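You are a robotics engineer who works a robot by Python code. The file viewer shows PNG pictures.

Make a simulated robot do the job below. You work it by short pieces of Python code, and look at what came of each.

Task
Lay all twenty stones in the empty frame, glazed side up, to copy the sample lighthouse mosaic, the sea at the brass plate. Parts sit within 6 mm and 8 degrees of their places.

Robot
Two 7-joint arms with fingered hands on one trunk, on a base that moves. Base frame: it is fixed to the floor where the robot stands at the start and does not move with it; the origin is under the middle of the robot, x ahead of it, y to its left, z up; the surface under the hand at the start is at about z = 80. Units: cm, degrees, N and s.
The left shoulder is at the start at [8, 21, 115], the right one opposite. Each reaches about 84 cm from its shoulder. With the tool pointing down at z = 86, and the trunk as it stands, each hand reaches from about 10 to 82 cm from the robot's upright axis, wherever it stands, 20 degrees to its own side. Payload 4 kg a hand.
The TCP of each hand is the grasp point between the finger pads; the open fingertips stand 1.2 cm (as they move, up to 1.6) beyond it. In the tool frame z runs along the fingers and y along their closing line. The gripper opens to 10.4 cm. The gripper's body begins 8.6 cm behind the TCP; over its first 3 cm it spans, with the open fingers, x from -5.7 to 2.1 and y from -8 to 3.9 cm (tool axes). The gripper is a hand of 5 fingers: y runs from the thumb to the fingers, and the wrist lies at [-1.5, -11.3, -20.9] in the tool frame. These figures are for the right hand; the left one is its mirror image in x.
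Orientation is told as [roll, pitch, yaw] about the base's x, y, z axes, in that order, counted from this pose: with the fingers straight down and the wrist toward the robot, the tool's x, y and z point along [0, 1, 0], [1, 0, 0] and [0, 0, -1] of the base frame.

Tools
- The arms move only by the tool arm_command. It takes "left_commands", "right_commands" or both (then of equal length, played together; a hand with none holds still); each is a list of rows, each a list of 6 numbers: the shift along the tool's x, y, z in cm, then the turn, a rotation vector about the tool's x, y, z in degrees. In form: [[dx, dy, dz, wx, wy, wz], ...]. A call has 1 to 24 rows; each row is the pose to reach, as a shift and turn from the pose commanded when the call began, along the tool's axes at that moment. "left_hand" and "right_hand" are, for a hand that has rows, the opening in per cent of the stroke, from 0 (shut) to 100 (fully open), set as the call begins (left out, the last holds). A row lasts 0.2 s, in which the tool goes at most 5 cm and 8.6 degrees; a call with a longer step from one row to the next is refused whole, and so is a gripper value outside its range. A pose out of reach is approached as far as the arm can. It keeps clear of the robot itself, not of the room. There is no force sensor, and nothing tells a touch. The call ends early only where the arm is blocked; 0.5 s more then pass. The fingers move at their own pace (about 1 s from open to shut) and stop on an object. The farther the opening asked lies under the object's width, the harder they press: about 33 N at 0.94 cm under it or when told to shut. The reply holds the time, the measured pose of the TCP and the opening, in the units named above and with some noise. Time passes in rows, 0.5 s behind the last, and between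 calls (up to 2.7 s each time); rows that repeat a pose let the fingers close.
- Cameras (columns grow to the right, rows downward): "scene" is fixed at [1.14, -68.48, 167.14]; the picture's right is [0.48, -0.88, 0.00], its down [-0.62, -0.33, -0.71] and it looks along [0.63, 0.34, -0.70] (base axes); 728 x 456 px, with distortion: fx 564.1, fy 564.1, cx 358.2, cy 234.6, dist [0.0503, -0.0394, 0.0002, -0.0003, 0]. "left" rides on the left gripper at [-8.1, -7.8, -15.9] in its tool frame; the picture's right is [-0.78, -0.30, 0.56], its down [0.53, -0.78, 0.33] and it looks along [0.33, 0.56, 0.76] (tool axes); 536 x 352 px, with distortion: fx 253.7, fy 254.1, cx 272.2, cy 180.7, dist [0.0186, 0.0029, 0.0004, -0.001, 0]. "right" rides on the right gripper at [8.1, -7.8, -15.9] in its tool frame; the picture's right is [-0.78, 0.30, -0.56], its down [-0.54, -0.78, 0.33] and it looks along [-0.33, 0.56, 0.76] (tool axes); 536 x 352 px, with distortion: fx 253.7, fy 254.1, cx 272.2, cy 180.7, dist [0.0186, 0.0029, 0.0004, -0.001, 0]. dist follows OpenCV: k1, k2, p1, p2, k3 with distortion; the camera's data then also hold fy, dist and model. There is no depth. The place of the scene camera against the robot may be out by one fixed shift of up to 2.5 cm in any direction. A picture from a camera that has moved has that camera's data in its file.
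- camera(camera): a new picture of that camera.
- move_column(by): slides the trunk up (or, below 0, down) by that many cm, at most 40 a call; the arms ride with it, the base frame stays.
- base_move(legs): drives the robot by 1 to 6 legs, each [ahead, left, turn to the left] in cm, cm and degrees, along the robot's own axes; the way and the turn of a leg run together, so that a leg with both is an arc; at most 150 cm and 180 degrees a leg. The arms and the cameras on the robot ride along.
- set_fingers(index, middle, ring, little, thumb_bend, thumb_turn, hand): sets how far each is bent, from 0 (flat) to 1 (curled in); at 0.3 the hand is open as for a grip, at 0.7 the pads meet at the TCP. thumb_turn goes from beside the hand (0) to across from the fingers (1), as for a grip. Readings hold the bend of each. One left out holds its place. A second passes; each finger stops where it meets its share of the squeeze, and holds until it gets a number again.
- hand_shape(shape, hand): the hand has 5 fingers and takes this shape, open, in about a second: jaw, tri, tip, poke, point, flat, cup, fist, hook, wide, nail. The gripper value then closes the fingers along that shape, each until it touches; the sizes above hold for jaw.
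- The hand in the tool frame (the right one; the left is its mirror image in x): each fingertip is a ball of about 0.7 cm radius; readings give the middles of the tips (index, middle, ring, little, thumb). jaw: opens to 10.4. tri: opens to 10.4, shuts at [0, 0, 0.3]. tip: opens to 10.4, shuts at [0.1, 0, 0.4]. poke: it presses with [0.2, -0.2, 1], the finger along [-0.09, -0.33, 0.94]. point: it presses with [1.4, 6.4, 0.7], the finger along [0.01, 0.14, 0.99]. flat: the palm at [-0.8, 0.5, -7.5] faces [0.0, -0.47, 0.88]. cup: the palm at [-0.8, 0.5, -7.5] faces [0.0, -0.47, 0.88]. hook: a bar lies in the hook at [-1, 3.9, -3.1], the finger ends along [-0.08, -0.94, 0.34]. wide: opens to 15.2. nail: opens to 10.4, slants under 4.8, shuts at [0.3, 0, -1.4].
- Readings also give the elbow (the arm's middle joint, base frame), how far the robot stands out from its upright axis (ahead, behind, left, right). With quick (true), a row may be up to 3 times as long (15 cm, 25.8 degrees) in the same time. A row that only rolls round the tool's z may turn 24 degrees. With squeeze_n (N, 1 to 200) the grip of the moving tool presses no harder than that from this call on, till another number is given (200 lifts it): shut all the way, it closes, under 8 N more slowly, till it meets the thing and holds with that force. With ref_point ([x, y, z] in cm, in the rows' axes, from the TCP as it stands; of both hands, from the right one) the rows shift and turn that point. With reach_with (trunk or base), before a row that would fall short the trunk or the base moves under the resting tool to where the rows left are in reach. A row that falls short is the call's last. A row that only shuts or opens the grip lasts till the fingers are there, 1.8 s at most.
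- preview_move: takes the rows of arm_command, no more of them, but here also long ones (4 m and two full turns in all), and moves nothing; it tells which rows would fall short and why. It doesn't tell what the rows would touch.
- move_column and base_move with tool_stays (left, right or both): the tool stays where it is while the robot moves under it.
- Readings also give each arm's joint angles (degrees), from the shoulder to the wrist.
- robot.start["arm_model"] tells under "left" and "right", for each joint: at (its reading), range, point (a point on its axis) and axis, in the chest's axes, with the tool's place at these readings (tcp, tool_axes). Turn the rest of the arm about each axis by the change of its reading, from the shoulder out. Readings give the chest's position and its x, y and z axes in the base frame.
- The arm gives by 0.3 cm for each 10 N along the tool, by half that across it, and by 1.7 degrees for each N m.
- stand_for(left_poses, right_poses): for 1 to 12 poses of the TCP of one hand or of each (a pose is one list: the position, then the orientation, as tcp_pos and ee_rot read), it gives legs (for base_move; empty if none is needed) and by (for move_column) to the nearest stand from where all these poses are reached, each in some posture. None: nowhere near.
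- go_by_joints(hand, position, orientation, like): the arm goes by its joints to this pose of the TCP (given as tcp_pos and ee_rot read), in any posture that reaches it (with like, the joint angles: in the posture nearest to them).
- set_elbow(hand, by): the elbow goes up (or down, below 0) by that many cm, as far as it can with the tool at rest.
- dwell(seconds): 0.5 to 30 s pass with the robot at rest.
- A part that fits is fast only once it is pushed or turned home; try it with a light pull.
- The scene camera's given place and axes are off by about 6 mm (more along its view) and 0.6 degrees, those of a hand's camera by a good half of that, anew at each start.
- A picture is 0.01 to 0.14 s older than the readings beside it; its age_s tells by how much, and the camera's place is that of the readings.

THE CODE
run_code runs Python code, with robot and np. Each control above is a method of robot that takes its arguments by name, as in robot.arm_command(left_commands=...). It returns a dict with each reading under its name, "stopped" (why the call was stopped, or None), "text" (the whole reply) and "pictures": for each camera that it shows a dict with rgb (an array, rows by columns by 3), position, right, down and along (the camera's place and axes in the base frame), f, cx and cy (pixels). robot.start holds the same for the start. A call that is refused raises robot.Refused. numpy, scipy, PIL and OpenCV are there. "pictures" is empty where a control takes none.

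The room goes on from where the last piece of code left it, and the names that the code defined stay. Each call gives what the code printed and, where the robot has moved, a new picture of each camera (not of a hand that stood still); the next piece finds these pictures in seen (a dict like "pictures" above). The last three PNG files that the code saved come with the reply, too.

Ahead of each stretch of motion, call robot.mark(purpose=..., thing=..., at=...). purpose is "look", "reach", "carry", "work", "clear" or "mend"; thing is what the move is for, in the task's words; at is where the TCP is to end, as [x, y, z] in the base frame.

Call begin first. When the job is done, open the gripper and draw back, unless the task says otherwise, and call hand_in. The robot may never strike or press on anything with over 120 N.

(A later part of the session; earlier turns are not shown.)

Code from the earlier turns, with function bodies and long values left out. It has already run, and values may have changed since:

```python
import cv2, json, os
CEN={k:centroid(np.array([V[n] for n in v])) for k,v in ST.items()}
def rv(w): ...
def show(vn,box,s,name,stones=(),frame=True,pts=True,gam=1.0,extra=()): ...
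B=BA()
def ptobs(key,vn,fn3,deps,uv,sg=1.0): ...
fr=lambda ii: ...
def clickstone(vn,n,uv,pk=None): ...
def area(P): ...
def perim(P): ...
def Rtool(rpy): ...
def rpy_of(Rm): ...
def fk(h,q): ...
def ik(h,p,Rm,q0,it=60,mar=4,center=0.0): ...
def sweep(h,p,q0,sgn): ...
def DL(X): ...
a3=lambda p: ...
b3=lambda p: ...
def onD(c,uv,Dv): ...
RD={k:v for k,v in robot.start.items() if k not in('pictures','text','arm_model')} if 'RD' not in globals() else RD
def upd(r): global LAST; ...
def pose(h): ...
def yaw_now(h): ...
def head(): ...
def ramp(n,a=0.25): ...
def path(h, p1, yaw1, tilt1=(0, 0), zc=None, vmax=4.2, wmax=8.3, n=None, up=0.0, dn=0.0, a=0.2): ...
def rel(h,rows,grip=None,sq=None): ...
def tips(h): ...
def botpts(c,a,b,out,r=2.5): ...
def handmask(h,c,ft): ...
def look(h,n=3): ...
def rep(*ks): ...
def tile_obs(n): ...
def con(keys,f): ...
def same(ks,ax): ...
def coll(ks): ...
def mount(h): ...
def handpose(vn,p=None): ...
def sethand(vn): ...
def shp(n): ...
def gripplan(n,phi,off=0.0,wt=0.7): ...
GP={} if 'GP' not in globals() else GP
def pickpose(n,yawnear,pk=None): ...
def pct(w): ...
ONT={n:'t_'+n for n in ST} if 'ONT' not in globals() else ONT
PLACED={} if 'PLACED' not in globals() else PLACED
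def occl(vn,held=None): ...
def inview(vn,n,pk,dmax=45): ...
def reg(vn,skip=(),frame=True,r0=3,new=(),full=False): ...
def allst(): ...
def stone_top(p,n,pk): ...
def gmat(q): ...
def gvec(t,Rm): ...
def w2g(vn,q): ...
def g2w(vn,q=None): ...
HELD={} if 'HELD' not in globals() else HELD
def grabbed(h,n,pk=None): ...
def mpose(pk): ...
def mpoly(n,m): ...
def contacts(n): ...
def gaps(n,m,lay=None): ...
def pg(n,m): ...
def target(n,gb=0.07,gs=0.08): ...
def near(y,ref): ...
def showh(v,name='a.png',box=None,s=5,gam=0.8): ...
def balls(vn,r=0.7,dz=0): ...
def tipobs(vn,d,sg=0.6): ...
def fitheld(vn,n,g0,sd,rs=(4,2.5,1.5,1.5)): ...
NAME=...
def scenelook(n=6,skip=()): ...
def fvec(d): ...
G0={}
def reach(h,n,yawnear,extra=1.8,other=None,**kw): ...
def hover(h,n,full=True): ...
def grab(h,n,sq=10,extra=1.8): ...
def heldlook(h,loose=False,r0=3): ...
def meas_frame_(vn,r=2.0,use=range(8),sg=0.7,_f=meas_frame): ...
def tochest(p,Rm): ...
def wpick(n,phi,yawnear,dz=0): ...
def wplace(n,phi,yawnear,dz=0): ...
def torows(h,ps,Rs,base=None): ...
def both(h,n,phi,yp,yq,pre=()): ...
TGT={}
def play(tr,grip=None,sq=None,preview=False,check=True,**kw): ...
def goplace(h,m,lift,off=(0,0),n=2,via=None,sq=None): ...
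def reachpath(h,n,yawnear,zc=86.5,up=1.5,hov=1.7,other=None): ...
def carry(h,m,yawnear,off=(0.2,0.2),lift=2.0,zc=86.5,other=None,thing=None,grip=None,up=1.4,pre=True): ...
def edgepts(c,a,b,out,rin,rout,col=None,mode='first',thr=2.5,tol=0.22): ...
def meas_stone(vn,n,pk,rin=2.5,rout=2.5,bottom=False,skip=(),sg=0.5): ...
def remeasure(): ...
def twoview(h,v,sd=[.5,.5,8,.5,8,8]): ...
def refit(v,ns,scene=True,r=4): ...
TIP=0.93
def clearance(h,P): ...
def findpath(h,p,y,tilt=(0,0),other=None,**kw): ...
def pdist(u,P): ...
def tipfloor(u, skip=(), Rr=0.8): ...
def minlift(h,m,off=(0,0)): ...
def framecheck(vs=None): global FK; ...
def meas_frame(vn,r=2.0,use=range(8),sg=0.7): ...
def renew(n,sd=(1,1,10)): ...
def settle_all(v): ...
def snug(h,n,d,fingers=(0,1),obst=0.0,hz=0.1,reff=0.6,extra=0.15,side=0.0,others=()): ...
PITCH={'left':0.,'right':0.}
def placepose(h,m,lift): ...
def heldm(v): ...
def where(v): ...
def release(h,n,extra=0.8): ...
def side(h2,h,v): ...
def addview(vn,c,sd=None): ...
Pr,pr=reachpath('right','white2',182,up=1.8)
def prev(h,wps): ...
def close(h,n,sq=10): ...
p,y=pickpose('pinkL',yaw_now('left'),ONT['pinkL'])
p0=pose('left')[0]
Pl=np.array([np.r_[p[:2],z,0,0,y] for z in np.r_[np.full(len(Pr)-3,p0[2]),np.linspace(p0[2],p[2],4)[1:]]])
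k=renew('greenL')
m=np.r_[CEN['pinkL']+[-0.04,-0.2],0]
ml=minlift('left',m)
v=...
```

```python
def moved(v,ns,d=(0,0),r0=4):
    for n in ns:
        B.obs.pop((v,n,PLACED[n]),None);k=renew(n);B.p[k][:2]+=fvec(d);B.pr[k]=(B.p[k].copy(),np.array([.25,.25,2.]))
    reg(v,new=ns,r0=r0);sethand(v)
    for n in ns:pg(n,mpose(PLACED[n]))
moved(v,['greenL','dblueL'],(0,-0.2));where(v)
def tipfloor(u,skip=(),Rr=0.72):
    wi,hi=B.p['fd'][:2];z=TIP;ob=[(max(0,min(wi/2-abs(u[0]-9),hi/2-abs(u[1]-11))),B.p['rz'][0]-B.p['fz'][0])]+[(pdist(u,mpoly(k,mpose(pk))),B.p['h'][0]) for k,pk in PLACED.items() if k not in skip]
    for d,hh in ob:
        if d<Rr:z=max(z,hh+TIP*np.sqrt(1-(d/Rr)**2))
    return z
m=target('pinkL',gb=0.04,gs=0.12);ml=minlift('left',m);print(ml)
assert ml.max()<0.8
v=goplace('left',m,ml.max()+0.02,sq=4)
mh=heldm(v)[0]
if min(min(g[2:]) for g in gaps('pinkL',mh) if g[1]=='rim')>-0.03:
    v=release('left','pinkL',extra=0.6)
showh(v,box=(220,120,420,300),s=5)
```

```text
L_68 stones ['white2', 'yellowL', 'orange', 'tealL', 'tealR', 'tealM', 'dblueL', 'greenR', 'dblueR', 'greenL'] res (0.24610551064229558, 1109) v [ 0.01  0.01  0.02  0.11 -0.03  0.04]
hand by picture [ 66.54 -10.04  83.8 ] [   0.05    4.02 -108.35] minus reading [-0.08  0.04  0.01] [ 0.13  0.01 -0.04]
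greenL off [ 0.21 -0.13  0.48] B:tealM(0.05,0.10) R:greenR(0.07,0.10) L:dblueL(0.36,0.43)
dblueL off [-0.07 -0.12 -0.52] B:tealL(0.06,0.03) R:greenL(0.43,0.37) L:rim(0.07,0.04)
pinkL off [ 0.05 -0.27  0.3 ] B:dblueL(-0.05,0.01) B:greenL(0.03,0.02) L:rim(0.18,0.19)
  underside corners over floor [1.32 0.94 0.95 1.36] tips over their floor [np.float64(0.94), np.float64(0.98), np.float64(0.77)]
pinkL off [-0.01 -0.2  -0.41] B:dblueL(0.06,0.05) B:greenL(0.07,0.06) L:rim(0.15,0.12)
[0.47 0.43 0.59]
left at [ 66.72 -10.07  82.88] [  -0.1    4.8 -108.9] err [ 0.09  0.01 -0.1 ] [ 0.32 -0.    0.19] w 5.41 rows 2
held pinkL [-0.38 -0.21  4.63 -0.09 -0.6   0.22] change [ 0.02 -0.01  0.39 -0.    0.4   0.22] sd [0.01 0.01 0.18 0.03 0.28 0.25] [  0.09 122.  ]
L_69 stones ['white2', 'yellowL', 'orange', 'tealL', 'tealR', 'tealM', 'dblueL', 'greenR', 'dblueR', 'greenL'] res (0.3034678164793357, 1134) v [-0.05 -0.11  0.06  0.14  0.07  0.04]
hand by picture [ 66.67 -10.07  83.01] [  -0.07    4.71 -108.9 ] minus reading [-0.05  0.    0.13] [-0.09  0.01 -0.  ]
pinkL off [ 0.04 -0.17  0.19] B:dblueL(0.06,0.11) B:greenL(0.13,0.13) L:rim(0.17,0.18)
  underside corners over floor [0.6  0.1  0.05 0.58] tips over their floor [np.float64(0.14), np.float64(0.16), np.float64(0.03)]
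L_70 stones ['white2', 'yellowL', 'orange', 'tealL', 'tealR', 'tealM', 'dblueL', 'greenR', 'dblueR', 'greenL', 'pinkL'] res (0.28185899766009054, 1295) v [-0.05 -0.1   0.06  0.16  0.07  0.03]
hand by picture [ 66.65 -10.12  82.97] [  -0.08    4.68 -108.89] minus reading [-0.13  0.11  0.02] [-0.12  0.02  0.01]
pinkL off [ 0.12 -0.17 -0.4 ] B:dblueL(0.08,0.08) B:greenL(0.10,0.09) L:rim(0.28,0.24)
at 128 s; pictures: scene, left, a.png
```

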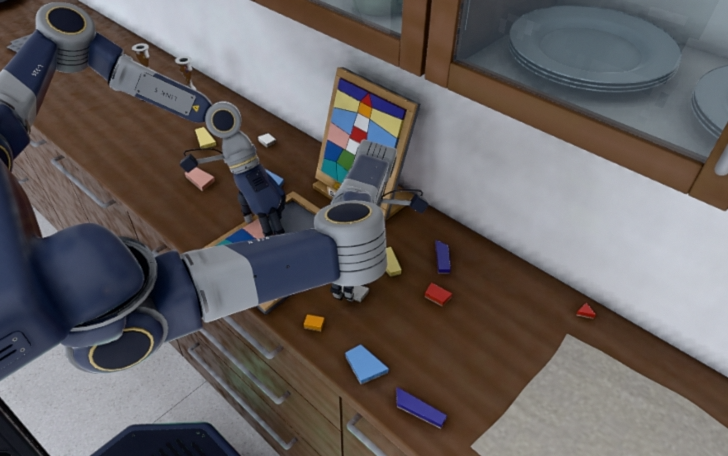

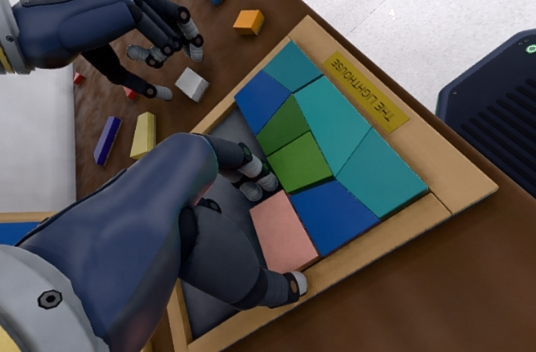

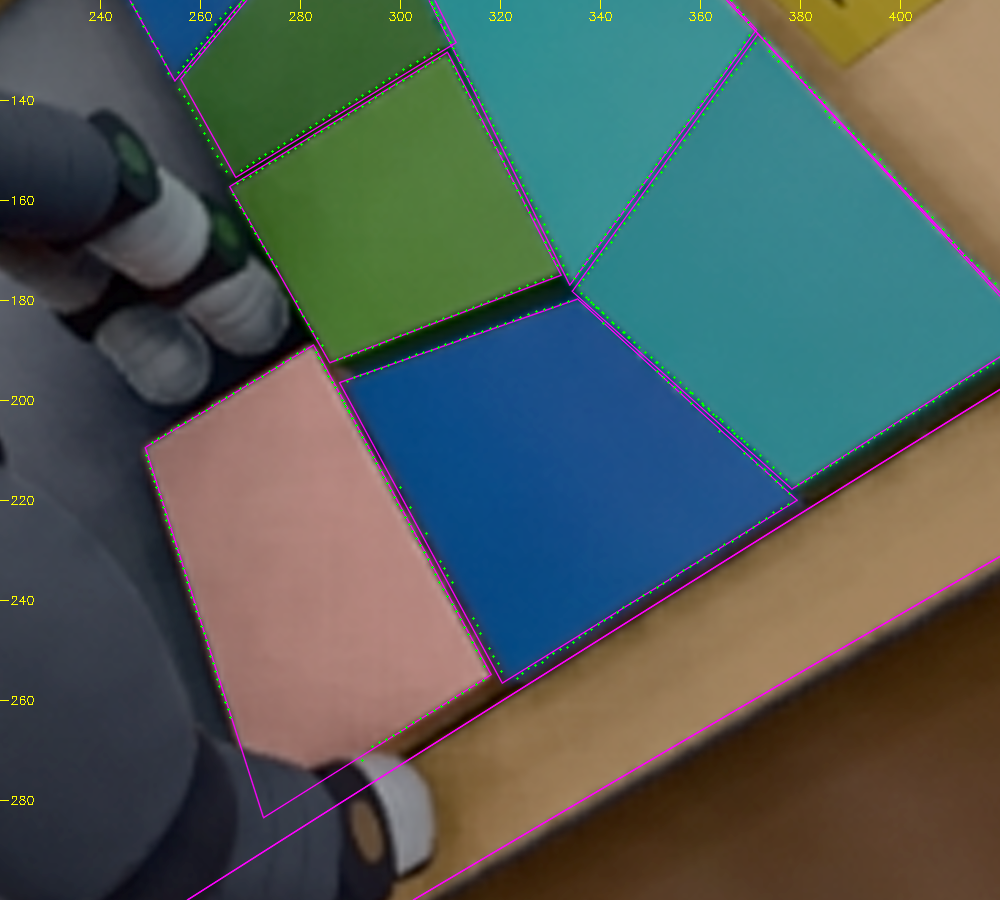

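```python
BACK={}
_sn=snug
def snug(h,n,d,**kw):
    v=_sn(h,n,d,**kw);d=np.array(d,float);BACK[h]=np.r_[fvec(-d/np.linalg.norm(d)*0.45),0];return v
def reachpath(h,n,yawnear,zc=86.5,up=1.5,hov=1.7,other=None):
    p,y=pickpose(n,yawnear,ONT[n]);return leave(h,p+[0,0,hov],y,other=other,zc=zc,up=up),p
def leave(h,p,y,other=None,zc=86.5,up=1.5,dn=0.8):
    b=BACK.get(h);p0,R0=pose(h)
    if b is not None:RD[h+'_tcp_pos']=(p0+b).tolist()
    try:P=findpath(h,p,y,other=other,zc=zc,up=up,dn=dn,vmax=4.2,a=0.25)
    finally:RD[h+'_tcp_pos']=p0.tolist()
    if b is not None:P=np.r_[[np.r_[p0+b+[0,0,0.1],rpy_of(R0)[:2],yaw_now(h)]],P]
    return P
_pl3=play
def play(tr,grip=None,sq=None,preview=False,check=True,**kw):
    r=_pl3(tr,grip,sq,preview,check,**kw)
    if not preview:
        for h in tr:BACK.pop(h,None)
    return r
v=snug('left','pinkL',(-0.25,-0.01),obst=-0.58,hz=-0.15,extra=0.12);showh(v,'b.png',box=(220,120,420,300),s=4)
GP['pinkR']=gripplan('pinkR',0,wt=0.6)
```

```text
free 0.76 pitch 3.5
clearance (np.float64(14.9), 'wrist/cupboard')
left at [66.88 -9.03 82.94] [   0.     3.4 -108.9] err [-0.13  0.01 -0.12] [-0.09  0.03 -0.01] w 6.82 rows 3
L_71 stones ['white2', 'yellowL', 'orange', 'tealL', 'tealR', 'tealM', 'dblueL', 'greenR', 'dblueR', 'greenL', 'pinkL'] res (0.2640286931194977, 1191) v [-0.11  0.01 -0.01  0.1   0.03  0.  ]
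hand by picture [66.8  -9.06 83.09] [  -0.08    3.44 -108.94] minus reading [-0.08 -0.03  0.15] [ 0.06  0.07 -0.04]
pinkL off [-0.1  -0.19 -0.67] B:dblueL(0.08,0.06) B:greenL(0.08,0.06) L:rim(0.07,0.02)
pinkR finger edge spans [-1.9  1.1] thumb edge [-1.6  2.7] width 6.85 phi 2.5
at 129 s; pictures: scene, left, b.png
```

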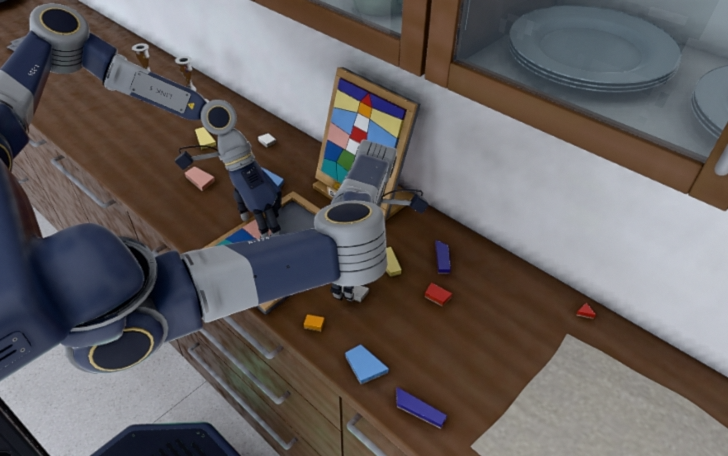

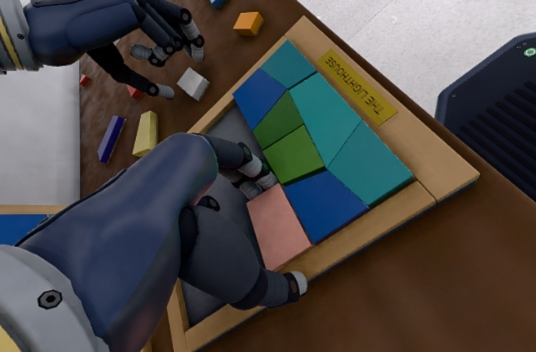

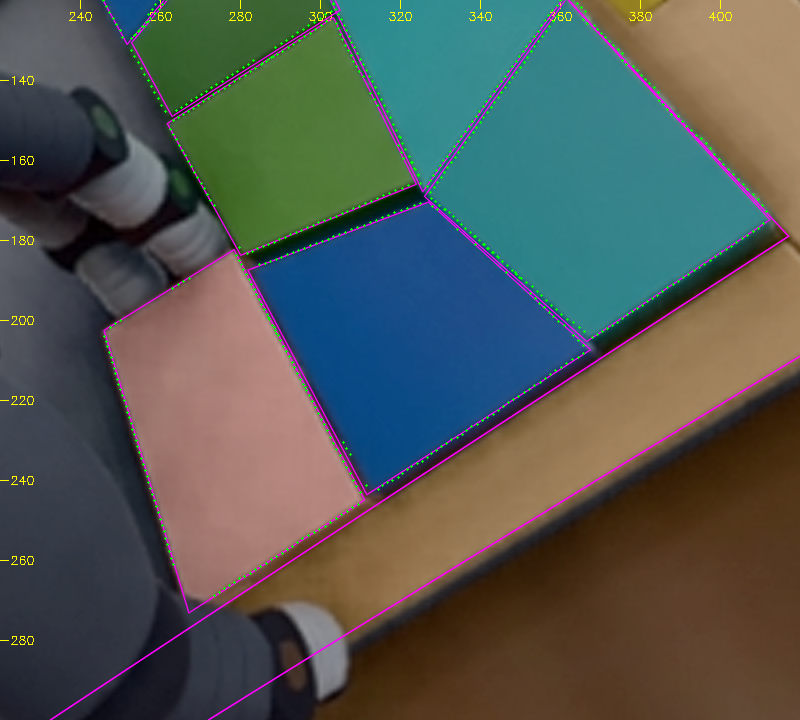

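```python
GP['pinkR']=gripplan('pinkR',0,wt=0.6,off=-0.2)
v=reach('left','pinkR',84,up=1.6,zc=85.5);showh(v,box=(200,140,400,320),s=4)
```

```text
pinkR finger edge spans [-1.7  1.3] thumb edge [-1.4  2.9] width 6.83 phi 2.5
path variant 1 0 clearance (np.float64(10.7), 'wrist/sample')
left at [76.08 14.42 83.11] [-0.1 -0.1 84.8] err [ 0.08  0.07 -0.07] [ 0.09 -0.11 -0.23] w 8.86 rows 25
L_72 stones ['pinkR', 'yellowR'] res (0.10538662873365508, 231) v [ 0.   -0.02 -0.08 -0.03 -0.06 -0.03]
full (0.1344710176781001, 35353)
hand by picture [76.2  14.36 83.22] [-0.04 -0.03 84.86] minus reading [ 0.12 -0.06  0.11] [-0.07  0.06  0.06]
to go [-0.2  -0.01 -1.74] 0.2
at 135 s; pictures: scene, left, a.png
```

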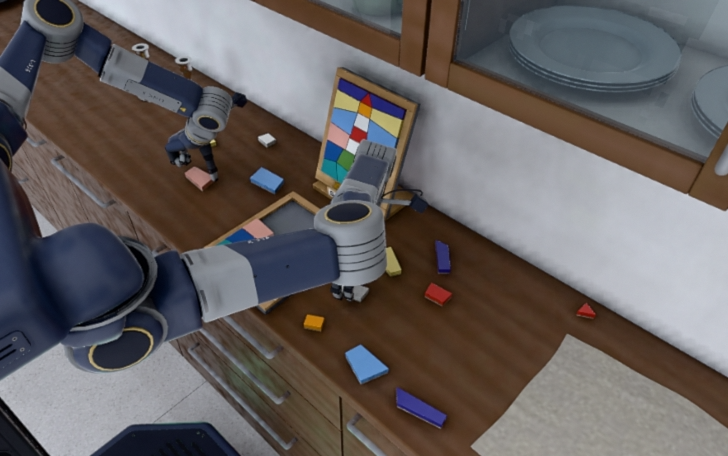

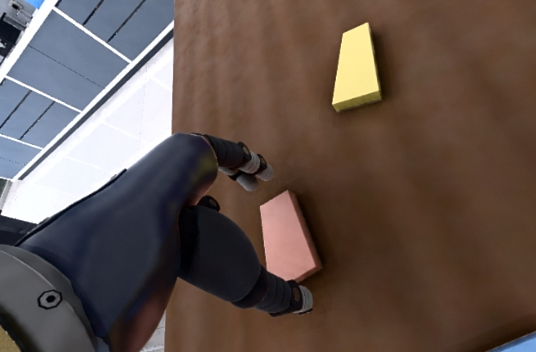

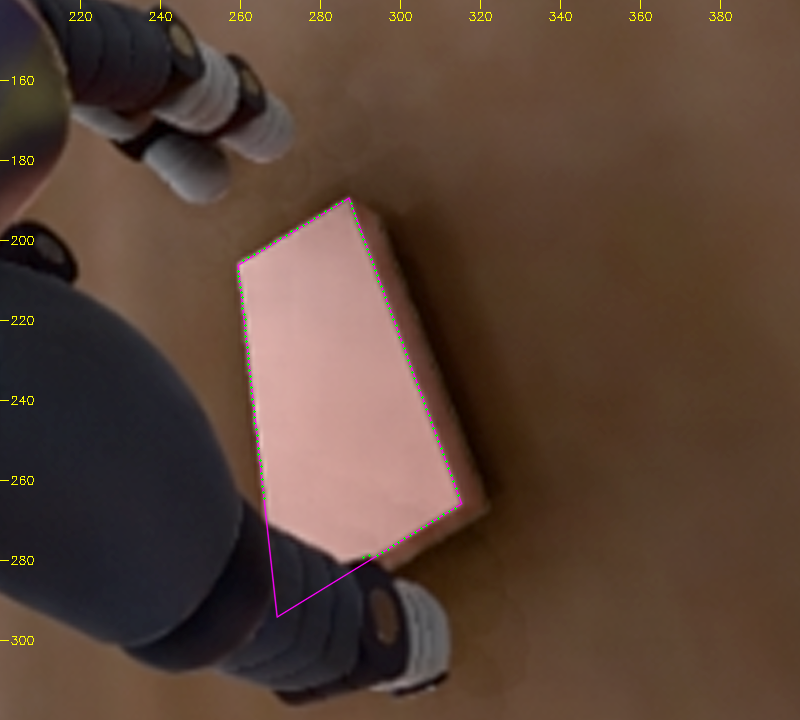

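```python
v=grab('left','pinkR');assert RD['left_grip_width']>GP['pinkR']['w']-1.0
m=target('pinkR',gb=0.03,gs=0.08);PITCH['left']=-4.;print(minlift('left',m))
def spheres(h,p,Rt):
    sx=-1 if h=='left' else 1;w=RD[h+'_grip_width']/2
    S=[((-1.5*sx,-11.3,-20.9),6.0),((-1.5*sx,-7,-15.3),5.0),((8.1*sx,-7.8,-15.9),3.5),((-1.7*sx,-1.5,-10),4.2),((0,w+1.2,-3),1.9),((0,w+0.7,0),1.5),((0,-w-1,-3),1.3),((-3.3*sx,0.5,-5),2.3)]
    return [(p+Rt@o,r) for o,r in S]
def handgap(h,P):
    o='right' if h=='left' else 'left';So=spheres(o,*pose(o));return min((round(float(np.linalg.norm(a-b)-r-s),1),k,i,j) for k,x in enumerate(P) for i,(a,r) in enumerate(spheres(h,x[:3],Rtool(x[3:]))) for j,(b,s) in enumerate(So))
p,e=placepose('left',m+[-0.3,0.45,0],2.0);P=findpath('left',p,near(e[2],257),e[:2],zc=86,up=1.4,dn=.8,vmax=3.6,a=.25);print(handgap('left',P),len(P))
```

```text
left at [76.   14.32 81.43] [-0.2 -0.2 84.8] err [-0.07 -0.04 -0.06] [ 0.18 -0.22 -0.23] w 8.86 rows 2
width 7.02 of 6.83 [[-0.78, 3.77, 0.31], [0.84, 4.15, 0.4], [0.0, -4.35, 0.27]]
L_73 stones ['yellowR'] res (0.14187302361761464, 111) v [ 0.05  0.01 -0.02 -0.06  0.04  0.07]
held pinkR [-0.33  0.31 -2.6  -0.16  0.1  -0.07] change [-0.2   0.04 -0.08 -0.   -0.03 -0.04] sd [0.01 0.01 0.17 0.02 0.17 0.16] [  0.13 116.  ]
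hand by picture [76.06 14.24 81.59] [-0.13  0.03 85.  ] minus reading [ 0.07 -0.08  0.14] [-0.23 -0.01  0.2 ]
tip centres under top [0.15 0.24 0.11]
pinkR off [ 0.06 -0.26  0.29] B:greenR(0.12,0.12) B:dblueR(0.04,0.06) R:rim(0.08,0.09)
[0.44 0.51 0.26]
path variant 1 0 clearance (np.float64(8.3), 'wrist/sample')
(2.2, 23, 4, 7) 24
at 137 s; pictures: scene, left
```

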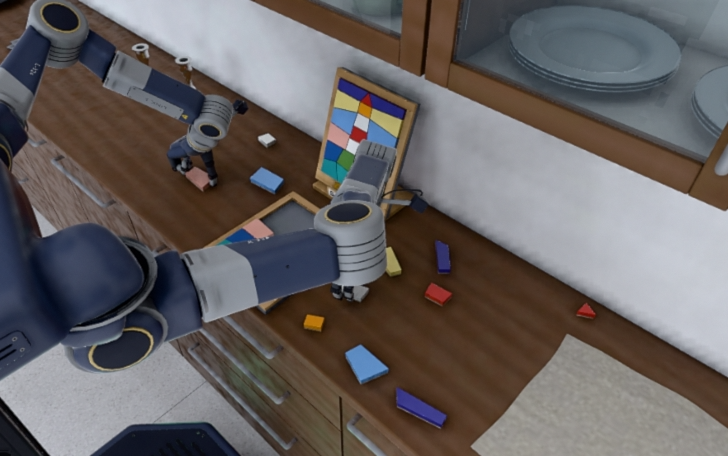

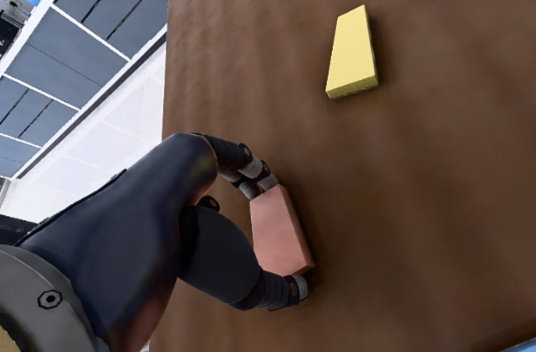

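```python
def lift(h,dz=1.6):
    n=HELD[h][0];robot.mark(purpose='carry',thing=NAME[n],at=(pose(h)[0]+[0,0,dz]).round(2).tolist())
    r=rel(h,[[0,0,-0.35,0,0,0],[0,0,-0.35-(dz-.35)*.45,0,0,0],[0,0,-dz,0,0,0]]);print('width',r[h+'_grip_width'],np.array(r[h+'_fingertips'])[[0,1,4]].tolist());TGT.pop(h,None);return heldlook(h)
v=lift('left');showh(v,box=(220,150,380,320),s=5)
```

```text
width 6.23 [[-0.85, 3.54, 0.39], [0.84, 3.82, 0.45], [-0.07, -4.16, 0.36]]
held pinkR [-0.36  0.34 -3.01 -0.18 -0.39  0.23] change [-0.03  0.03 -0.41 -0.02 -0.49  0.3 ] sd [0.02 0.01 0.2  0.03 0.29 0.28] [  0.18 115.  ]
L_74 stones ['yellowR'] res (0.13049761163111107, 104) v [-0.01 -0.04 -0.05  0.03 -0.01 -0.03]
hand by picture [76.06 14.16 83.08] [-0.1  -0.01 84.95] minus reading [ 0.12 -0.14  0.2 ] [-0.18  0.11  0.15]
at 138 s; pictures: scene, left, a.png
```

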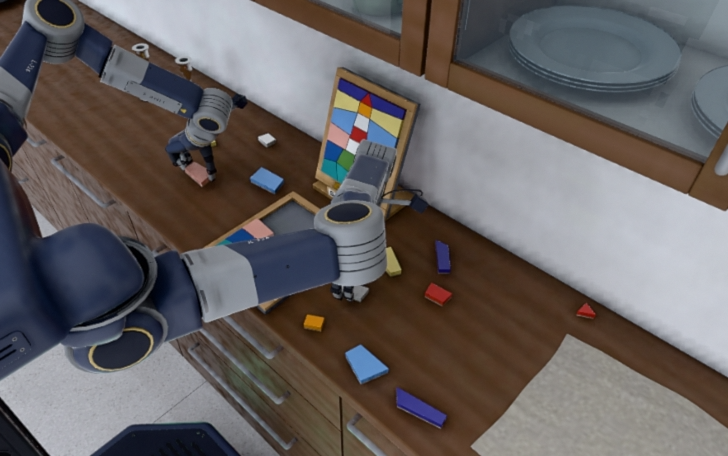

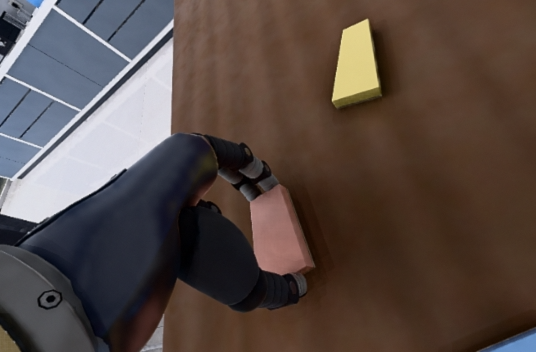

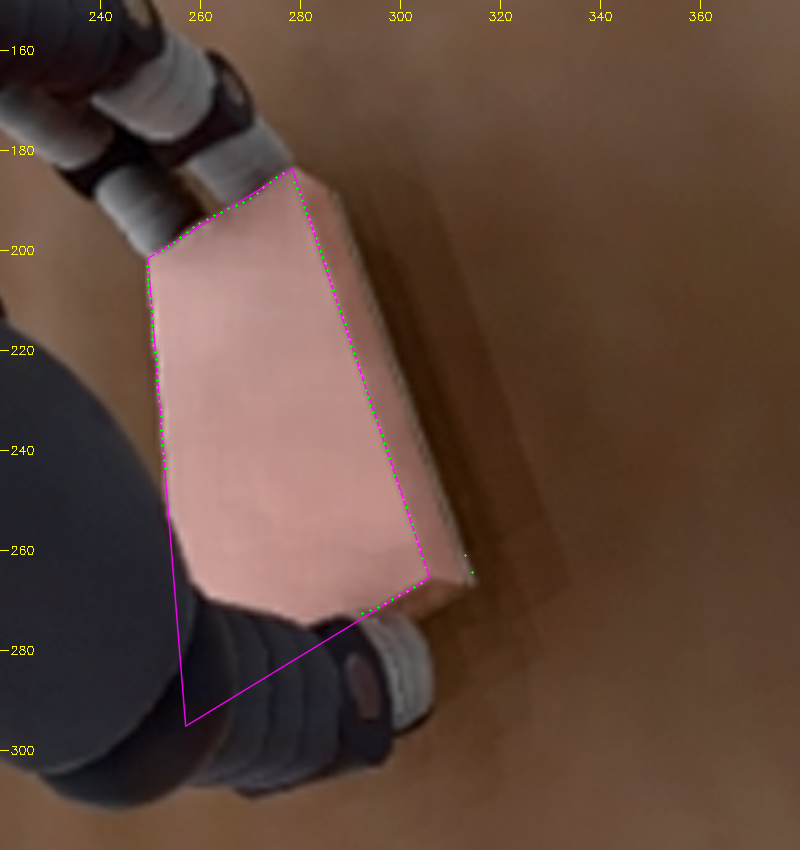

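```python
import inspect
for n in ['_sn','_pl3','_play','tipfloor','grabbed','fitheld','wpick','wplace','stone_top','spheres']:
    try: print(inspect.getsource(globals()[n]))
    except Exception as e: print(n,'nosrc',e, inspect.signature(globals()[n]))
from PIL import Image
pic=robot.camera(camera='scene')['pictures']['scene']
Image.fromarray(pic['rgb']).resize((1456,912),Image.LANCZOS).save('a.png')
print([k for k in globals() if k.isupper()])
for n in PLACED: pg(n,mpose(PLACED[n]))
print(GP.keys()); print(GP['pinkR'],GP['white2'])
```

```text
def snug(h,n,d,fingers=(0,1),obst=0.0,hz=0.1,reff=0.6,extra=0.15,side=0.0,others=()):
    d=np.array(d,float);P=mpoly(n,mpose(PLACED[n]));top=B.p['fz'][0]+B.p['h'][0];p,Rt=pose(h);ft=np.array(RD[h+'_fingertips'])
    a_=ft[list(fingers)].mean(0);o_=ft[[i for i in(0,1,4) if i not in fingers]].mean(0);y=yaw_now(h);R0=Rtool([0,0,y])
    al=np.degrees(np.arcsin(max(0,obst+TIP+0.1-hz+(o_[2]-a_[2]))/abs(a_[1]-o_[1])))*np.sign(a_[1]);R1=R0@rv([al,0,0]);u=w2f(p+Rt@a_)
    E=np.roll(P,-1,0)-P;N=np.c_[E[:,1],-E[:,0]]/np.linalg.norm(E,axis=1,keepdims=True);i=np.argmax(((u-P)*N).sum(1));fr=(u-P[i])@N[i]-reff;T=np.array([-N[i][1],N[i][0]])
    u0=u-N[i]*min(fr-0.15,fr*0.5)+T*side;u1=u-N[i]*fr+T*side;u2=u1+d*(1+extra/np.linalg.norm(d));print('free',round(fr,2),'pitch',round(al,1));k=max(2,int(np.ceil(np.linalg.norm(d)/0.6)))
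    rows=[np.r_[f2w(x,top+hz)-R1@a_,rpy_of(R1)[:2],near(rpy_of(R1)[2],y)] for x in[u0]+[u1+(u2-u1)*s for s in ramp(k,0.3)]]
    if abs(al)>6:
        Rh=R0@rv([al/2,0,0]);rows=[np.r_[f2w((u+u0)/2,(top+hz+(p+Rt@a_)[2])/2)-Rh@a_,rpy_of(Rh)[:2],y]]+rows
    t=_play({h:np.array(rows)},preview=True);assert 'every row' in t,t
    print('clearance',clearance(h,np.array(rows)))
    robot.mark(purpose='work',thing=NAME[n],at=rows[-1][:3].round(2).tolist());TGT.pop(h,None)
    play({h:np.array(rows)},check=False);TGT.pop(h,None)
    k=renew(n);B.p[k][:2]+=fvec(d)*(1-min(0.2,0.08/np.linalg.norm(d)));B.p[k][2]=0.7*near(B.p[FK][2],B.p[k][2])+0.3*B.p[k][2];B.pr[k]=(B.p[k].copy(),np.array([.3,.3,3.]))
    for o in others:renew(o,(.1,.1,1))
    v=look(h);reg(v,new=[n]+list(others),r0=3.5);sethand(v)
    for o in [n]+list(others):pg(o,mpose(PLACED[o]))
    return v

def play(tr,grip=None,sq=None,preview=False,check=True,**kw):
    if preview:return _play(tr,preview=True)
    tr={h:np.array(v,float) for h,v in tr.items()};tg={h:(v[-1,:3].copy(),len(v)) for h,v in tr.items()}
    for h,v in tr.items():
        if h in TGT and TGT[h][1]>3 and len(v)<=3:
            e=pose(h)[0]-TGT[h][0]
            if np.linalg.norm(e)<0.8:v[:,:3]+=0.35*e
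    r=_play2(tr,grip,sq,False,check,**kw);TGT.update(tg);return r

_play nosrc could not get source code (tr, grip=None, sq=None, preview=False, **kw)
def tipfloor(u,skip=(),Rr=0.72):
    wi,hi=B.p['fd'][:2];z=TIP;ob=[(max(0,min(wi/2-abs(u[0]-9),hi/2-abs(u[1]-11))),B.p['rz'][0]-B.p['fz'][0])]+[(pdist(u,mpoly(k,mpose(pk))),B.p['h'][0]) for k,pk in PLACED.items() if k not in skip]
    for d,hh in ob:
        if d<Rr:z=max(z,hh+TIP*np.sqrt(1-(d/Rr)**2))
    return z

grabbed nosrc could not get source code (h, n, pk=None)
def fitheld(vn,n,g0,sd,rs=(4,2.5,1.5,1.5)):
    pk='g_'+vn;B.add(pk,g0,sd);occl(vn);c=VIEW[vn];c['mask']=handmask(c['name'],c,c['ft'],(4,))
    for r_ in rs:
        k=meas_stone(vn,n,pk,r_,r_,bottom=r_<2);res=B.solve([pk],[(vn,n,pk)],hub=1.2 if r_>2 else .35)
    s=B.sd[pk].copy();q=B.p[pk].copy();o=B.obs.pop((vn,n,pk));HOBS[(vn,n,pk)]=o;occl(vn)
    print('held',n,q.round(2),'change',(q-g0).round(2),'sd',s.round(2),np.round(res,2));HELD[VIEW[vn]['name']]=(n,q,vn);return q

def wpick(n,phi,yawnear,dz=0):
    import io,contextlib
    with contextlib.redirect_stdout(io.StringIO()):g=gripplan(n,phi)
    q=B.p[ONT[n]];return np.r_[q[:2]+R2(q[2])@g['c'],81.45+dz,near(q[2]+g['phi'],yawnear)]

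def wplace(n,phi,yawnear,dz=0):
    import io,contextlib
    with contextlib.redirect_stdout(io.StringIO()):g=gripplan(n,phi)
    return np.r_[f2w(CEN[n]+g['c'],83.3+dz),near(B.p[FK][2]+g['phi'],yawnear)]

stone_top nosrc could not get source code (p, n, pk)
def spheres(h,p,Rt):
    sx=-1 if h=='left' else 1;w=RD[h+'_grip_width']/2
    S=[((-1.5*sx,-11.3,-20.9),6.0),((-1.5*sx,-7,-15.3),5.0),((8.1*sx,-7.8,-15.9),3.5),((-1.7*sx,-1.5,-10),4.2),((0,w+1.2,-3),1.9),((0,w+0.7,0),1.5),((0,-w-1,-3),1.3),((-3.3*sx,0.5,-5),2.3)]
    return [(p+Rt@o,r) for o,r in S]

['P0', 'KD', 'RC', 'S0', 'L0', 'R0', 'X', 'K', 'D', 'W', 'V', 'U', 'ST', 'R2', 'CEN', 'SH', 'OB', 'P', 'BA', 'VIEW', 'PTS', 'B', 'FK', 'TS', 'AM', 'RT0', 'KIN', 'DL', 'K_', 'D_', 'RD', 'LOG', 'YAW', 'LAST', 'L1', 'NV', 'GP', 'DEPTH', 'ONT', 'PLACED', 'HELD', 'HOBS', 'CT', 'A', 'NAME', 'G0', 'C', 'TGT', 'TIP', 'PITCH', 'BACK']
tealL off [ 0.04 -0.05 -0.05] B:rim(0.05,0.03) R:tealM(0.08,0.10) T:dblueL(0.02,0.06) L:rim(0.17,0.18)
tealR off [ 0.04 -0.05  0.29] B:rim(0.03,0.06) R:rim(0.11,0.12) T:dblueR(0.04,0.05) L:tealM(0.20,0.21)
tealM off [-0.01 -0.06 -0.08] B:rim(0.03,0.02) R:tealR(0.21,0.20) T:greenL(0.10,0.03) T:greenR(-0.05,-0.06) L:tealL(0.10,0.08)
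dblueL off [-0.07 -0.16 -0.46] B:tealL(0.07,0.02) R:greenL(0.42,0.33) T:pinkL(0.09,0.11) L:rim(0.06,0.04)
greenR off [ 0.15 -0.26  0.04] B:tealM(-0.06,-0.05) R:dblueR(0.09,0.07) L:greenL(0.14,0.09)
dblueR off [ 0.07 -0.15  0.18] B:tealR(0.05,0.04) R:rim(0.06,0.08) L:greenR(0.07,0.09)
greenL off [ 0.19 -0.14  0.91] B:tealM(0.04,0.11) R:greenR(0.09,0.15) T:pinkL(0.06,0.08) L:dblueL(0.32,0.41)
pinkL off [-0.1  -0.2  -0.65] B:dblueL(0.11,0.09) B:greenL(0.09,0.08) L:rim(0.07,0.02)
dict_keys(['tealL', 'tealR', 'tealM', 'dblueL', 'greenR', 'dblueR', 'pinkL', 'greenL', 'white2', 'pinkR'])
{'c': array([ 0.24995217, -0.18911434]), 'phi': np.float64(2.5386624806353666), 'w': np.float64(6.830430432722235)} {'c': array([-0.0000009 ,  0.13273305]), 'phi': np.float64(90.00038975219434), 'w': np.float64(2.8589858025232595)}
at 138 s; pictures: a.png
```

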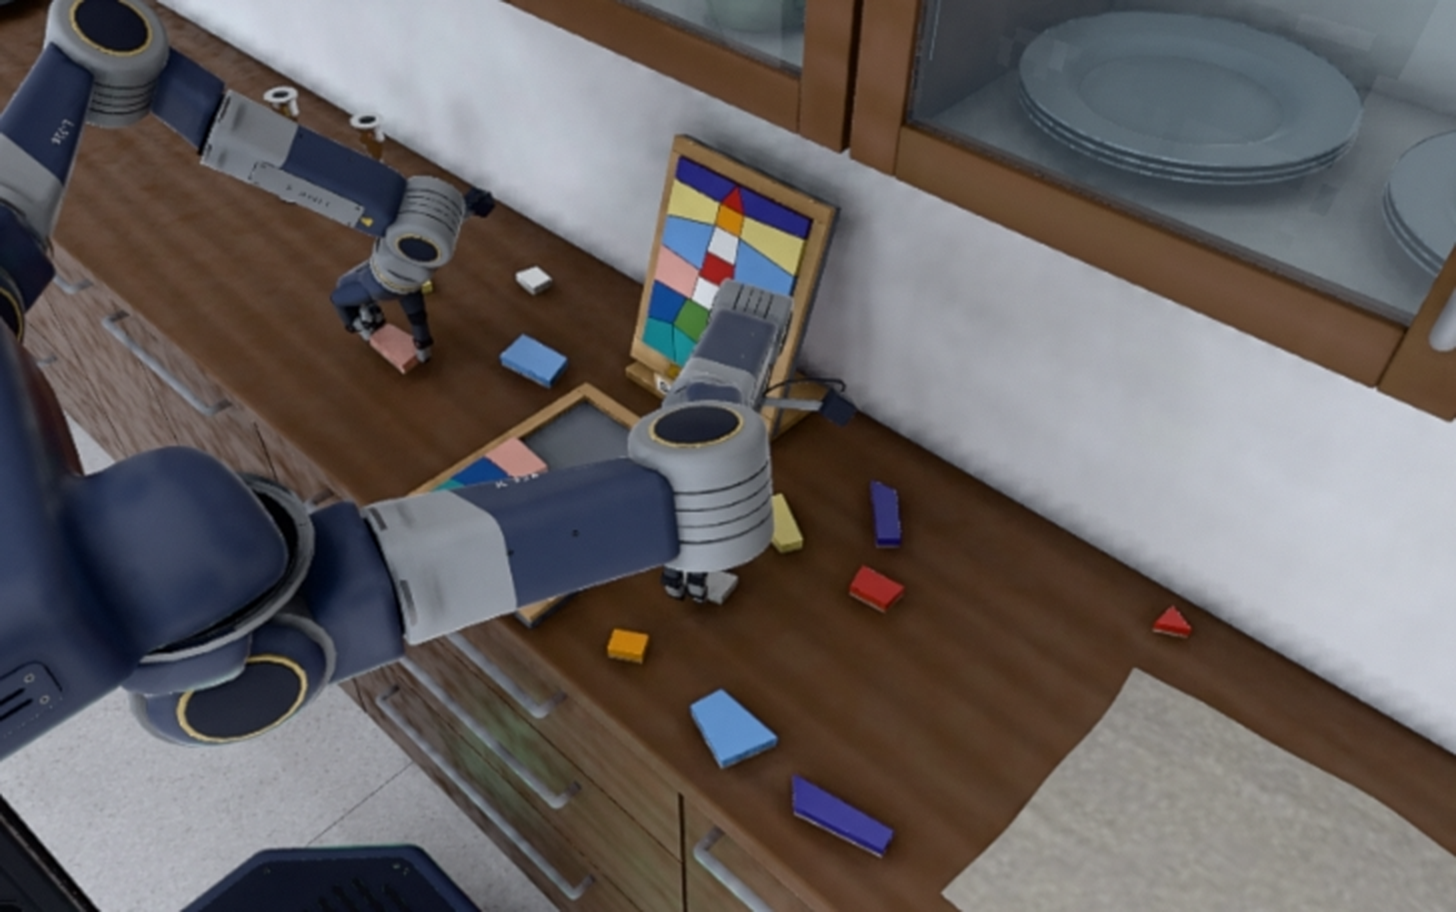

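```python
def layout(name='a.png',extra=()):
    s=40;im=np.full((24*s,20*s,3),60,np.uint8);T=lambda P:np.int32(np.round(np.c_[(P[:,0]+1)*s,(23-P[:,1])*s]))
    wi,hi=B.p['fd'][:2];cv2.polylines(im,[T(np.array([[9-wi/2,11-hi/2],[9+wi/2,11-hi/2],[9+wi/2,11+hi/2],[9-wi/2,11+hi/2]]))],True,(200,150,80),2)
    for n in CEN:
        cv2.polylines(im,[T(mpoly(n,np.r_[CEN[n],0]))],True,(255,255,255),1);c=T(CEN[n][None])[0];cv2.putText(im,n,(int(c[0]-30),int(c[1])),0,.55,(255,255,0),1)
    for n in PLACED:cv2.polylines(im,[T(mpoly(n,mpose(PLACED[n])))],True,(0,255,0),1)
    for P in extra:cv2.polylines(im,[T(P)],True,(255,0,255),1)
    Image.fromarray(im).save(name)
layout()
for n in CEN:
    if n not in PLACED: print(n,CEN[n].round(2),mpoly(n,np.r_[CEN[n],0]).round(2).tolist())
print(minlift('left',m))
```

```text
white2 [8.4  9.31] [[5.87, 8.01], [11.13, 8.02], [10.82, 10.87], [6.18, 10.88]]
pinkR [14.28  9.8 ] [[11.28, 8.01], [17.94, 8.02], [17.94, 11.1], [10.8, 12.36]]
red [ 8.38 12.36] [[6.2, 11.01], [10.8, 11.01], [10.47, 13.9], [6.52, 13.9]]
blueL [ 3.43 14.02] [[0.05, 12.23], [6.13, 11.62], [6.71, 16.9], [0.04, 15.43]]
blueR [14.2 14.1] [[10.77, 12.51], [17.95, 11.24], [17.95, 15.94], [10.28, 16.91]]
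white1 [ 8.37 15.38] [[6.54, 14.04], [10.46, 14.04], [10.13, 16.92], [6.86, 16.92]]
yellowL [ 3.04 17.82] [[0.04, 15.58], [6.73, 17.05], [6.72, 19.34], [0.05, 19.57]]
yellowR [14.36 18.04] [[10.27, 17.07], [17.95, 16.09], [17.95, 19.93], [10.28, 19.34]]
orange [ 8.36 18.17] [[6.85, 17.08], [10.14, 17.07], [10.14, 19.34], [6.86, 19.33]]
indigoL [ 3.83 20.79] [[0.05, 19.73], [6.76, 19.48], [8.36, 21.97], [0.05, 21.97]]
indigoR [13.41 20.86] [[10.25, 19.5], [17.94, 20.08], [17.95, 21.97], [8.63, 21.96]]
roof [ 8.36 20.27] [[6.92, 19.48], [10.08, 19.48], [8.5, 21.92]]
[0.52 0.56 0.32]
at 138 s; pictures: a.png
```

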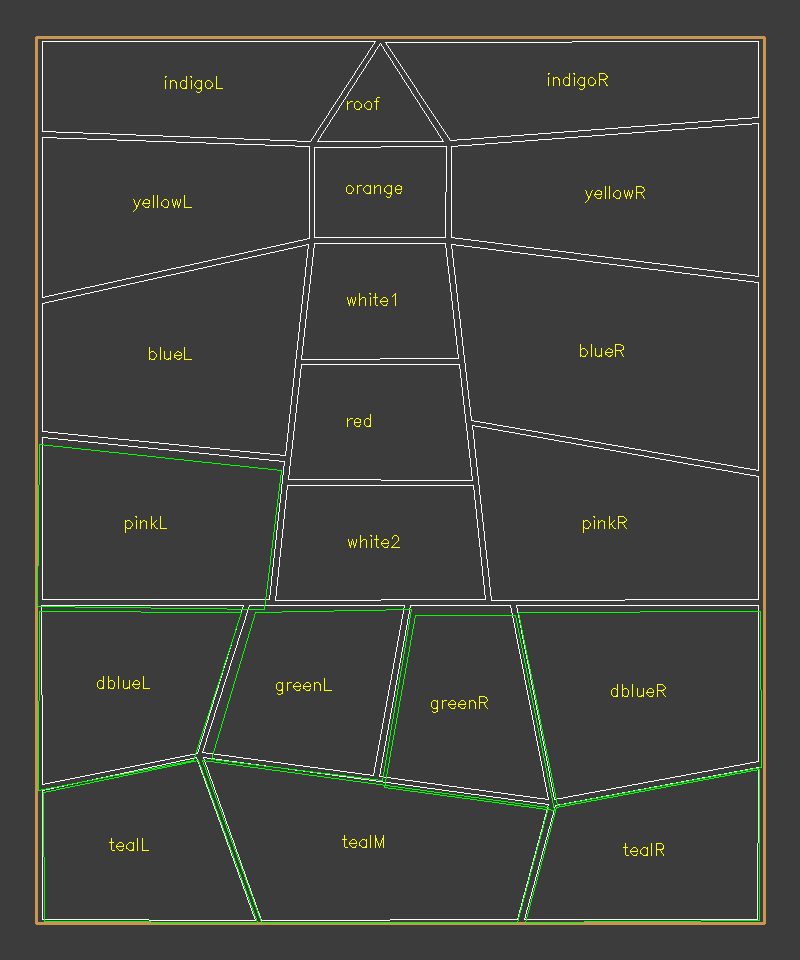

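```python
v=carry('left',m,257,off=(-0.3,0.45),lift=2.0,zc=86,up=0,pre=False)
print(RD['left_tcp_pos'],RD['left_ee_rot'],RD['left_grip_width'],RD['stopped'])
showh(v)
```

```text
path variant 1 0 clearance (np.float64(8.3), 'wrist/sample')
left at [ 63.95 -20.45  84.67] [  -0.1   -3.9 -100.8] err [0.15 0.16 0.09] [0.12 0.08 0.33] w 6.22 rows 24
held pinkR [-0.39  0.27 -2.6  -0.17  0.12  0.5 ] change [-0.03 -0.07  0.4  -0.01  0.02  0.57] sd [0.02 0.01 0.2  0.03 0.29 0.28] [  0.22 141.  ]
L_75 stones ['white2', 'red', 'blueL', 'orange', 'tealR', 'tealM', 'greenR', 'dblueR', 'greenL'] res (0.25724290106186826, 1035) v [-0.02 -0.13 -0.07 -0.    0.13  0.04]
hand by picture [ 63.94 -20.53  84.65] [  -0.15   -3.8  -100.71] minus reading [-0.01 -0.08 -0.02] [0.11 0.03 0.09]
pinkR off [-0.39  0.23  1.12] B:greenR(0.56,0.58) B:dblueR(0.50,0.60) R:rim(0.51,0.57)
  underside corners over floor [1.66 2.04 2.05 1.64] tips over their floor [np.float64(1.61), np.float64(1.51), np.float64(1.76)]
[63.94032522171774, -20.528067075248625, 84.64740105335657] [-0.14768321286420907, -3.795166554803377, -100.71125095675593] 6.22 None
at 143 s; pictures: scene, left, a.png
```

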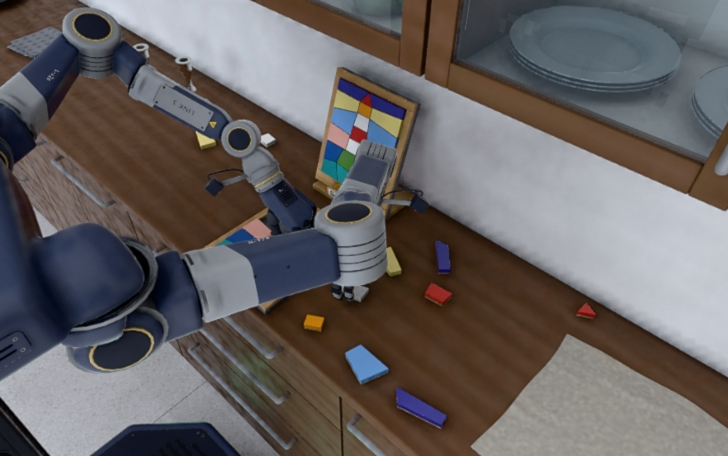

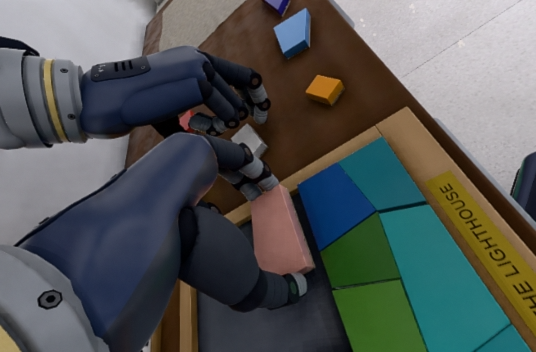

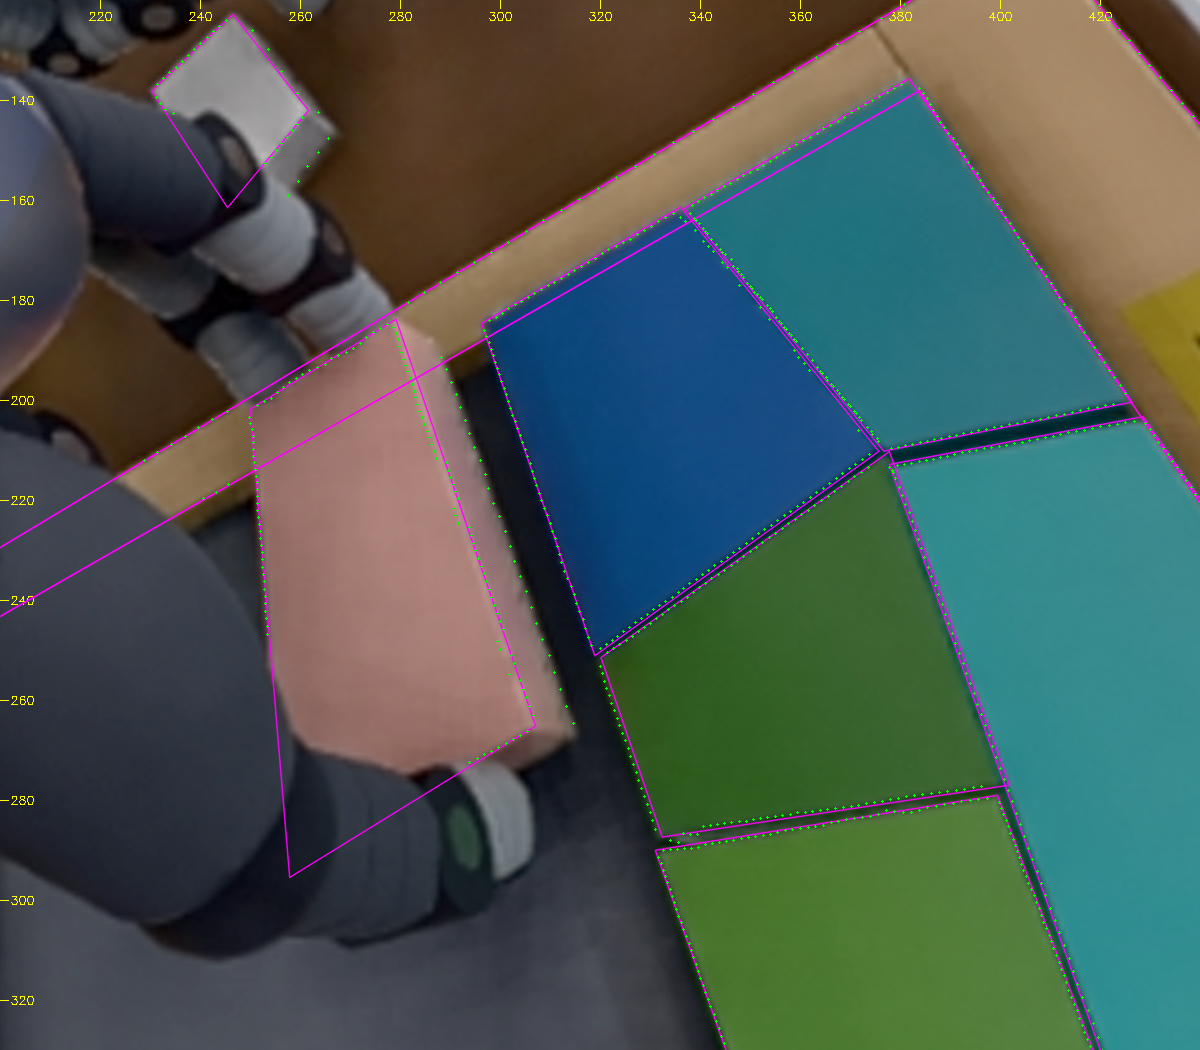

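```python
print(minlift('left',m))
v=goplace('left',m,0.55,off=(0,-0.03),via=[((-0.2,0.35),1.1),((-0.1,0.22),0.6)],sq=5)
showh(v)
```

```text
[0.52 0.56 0.33]
left at [ 63.41 -20.99  83.08] [   0.2   -4.3 -101.9] err [ 0.04 -0.2  -0.07] [-0.33 -0.13 -0.35] w 6.3 rows 3
held pinkR [-0.37  0.29 -2.75 -0.19 -0.52  0.63] change [ 0.02  0.02 -0.14 -0.03 -0.63  0.69] sd [0.02 0.01 0.19 0.03 0.28 0.27] [  0.12 115.  ]
L_76 stones ['white2', 'red', 'blueL', 'orange', 'tealR', 'tealM', 'greenR', 'dblueR', 'greenL'] res (0.2550438366338664, 939) v [-0.03 -0.06 -0.05 -0.03  0.11 -0.02]
hand by picture [ 63.35 -20.86  83.1 ] [   0.11   -4.19 -101.81] minus reading [-0.06  0.13  0.02] [0.13 0.06 0.08]
pinkR off [ 0.11 -0.24 -0.14] B:greenR(0.16,0.16) B:dblueR(0.08,0.05) R:rim(0.04,0.04)
  underside corners over floor [0.09 0.51 0.5  0.05] tips over their floor [np.float64(0.01), np.float64(-0.02), np.float64(0.19)]
at 144 s; pictures: scene, left, a.png
```

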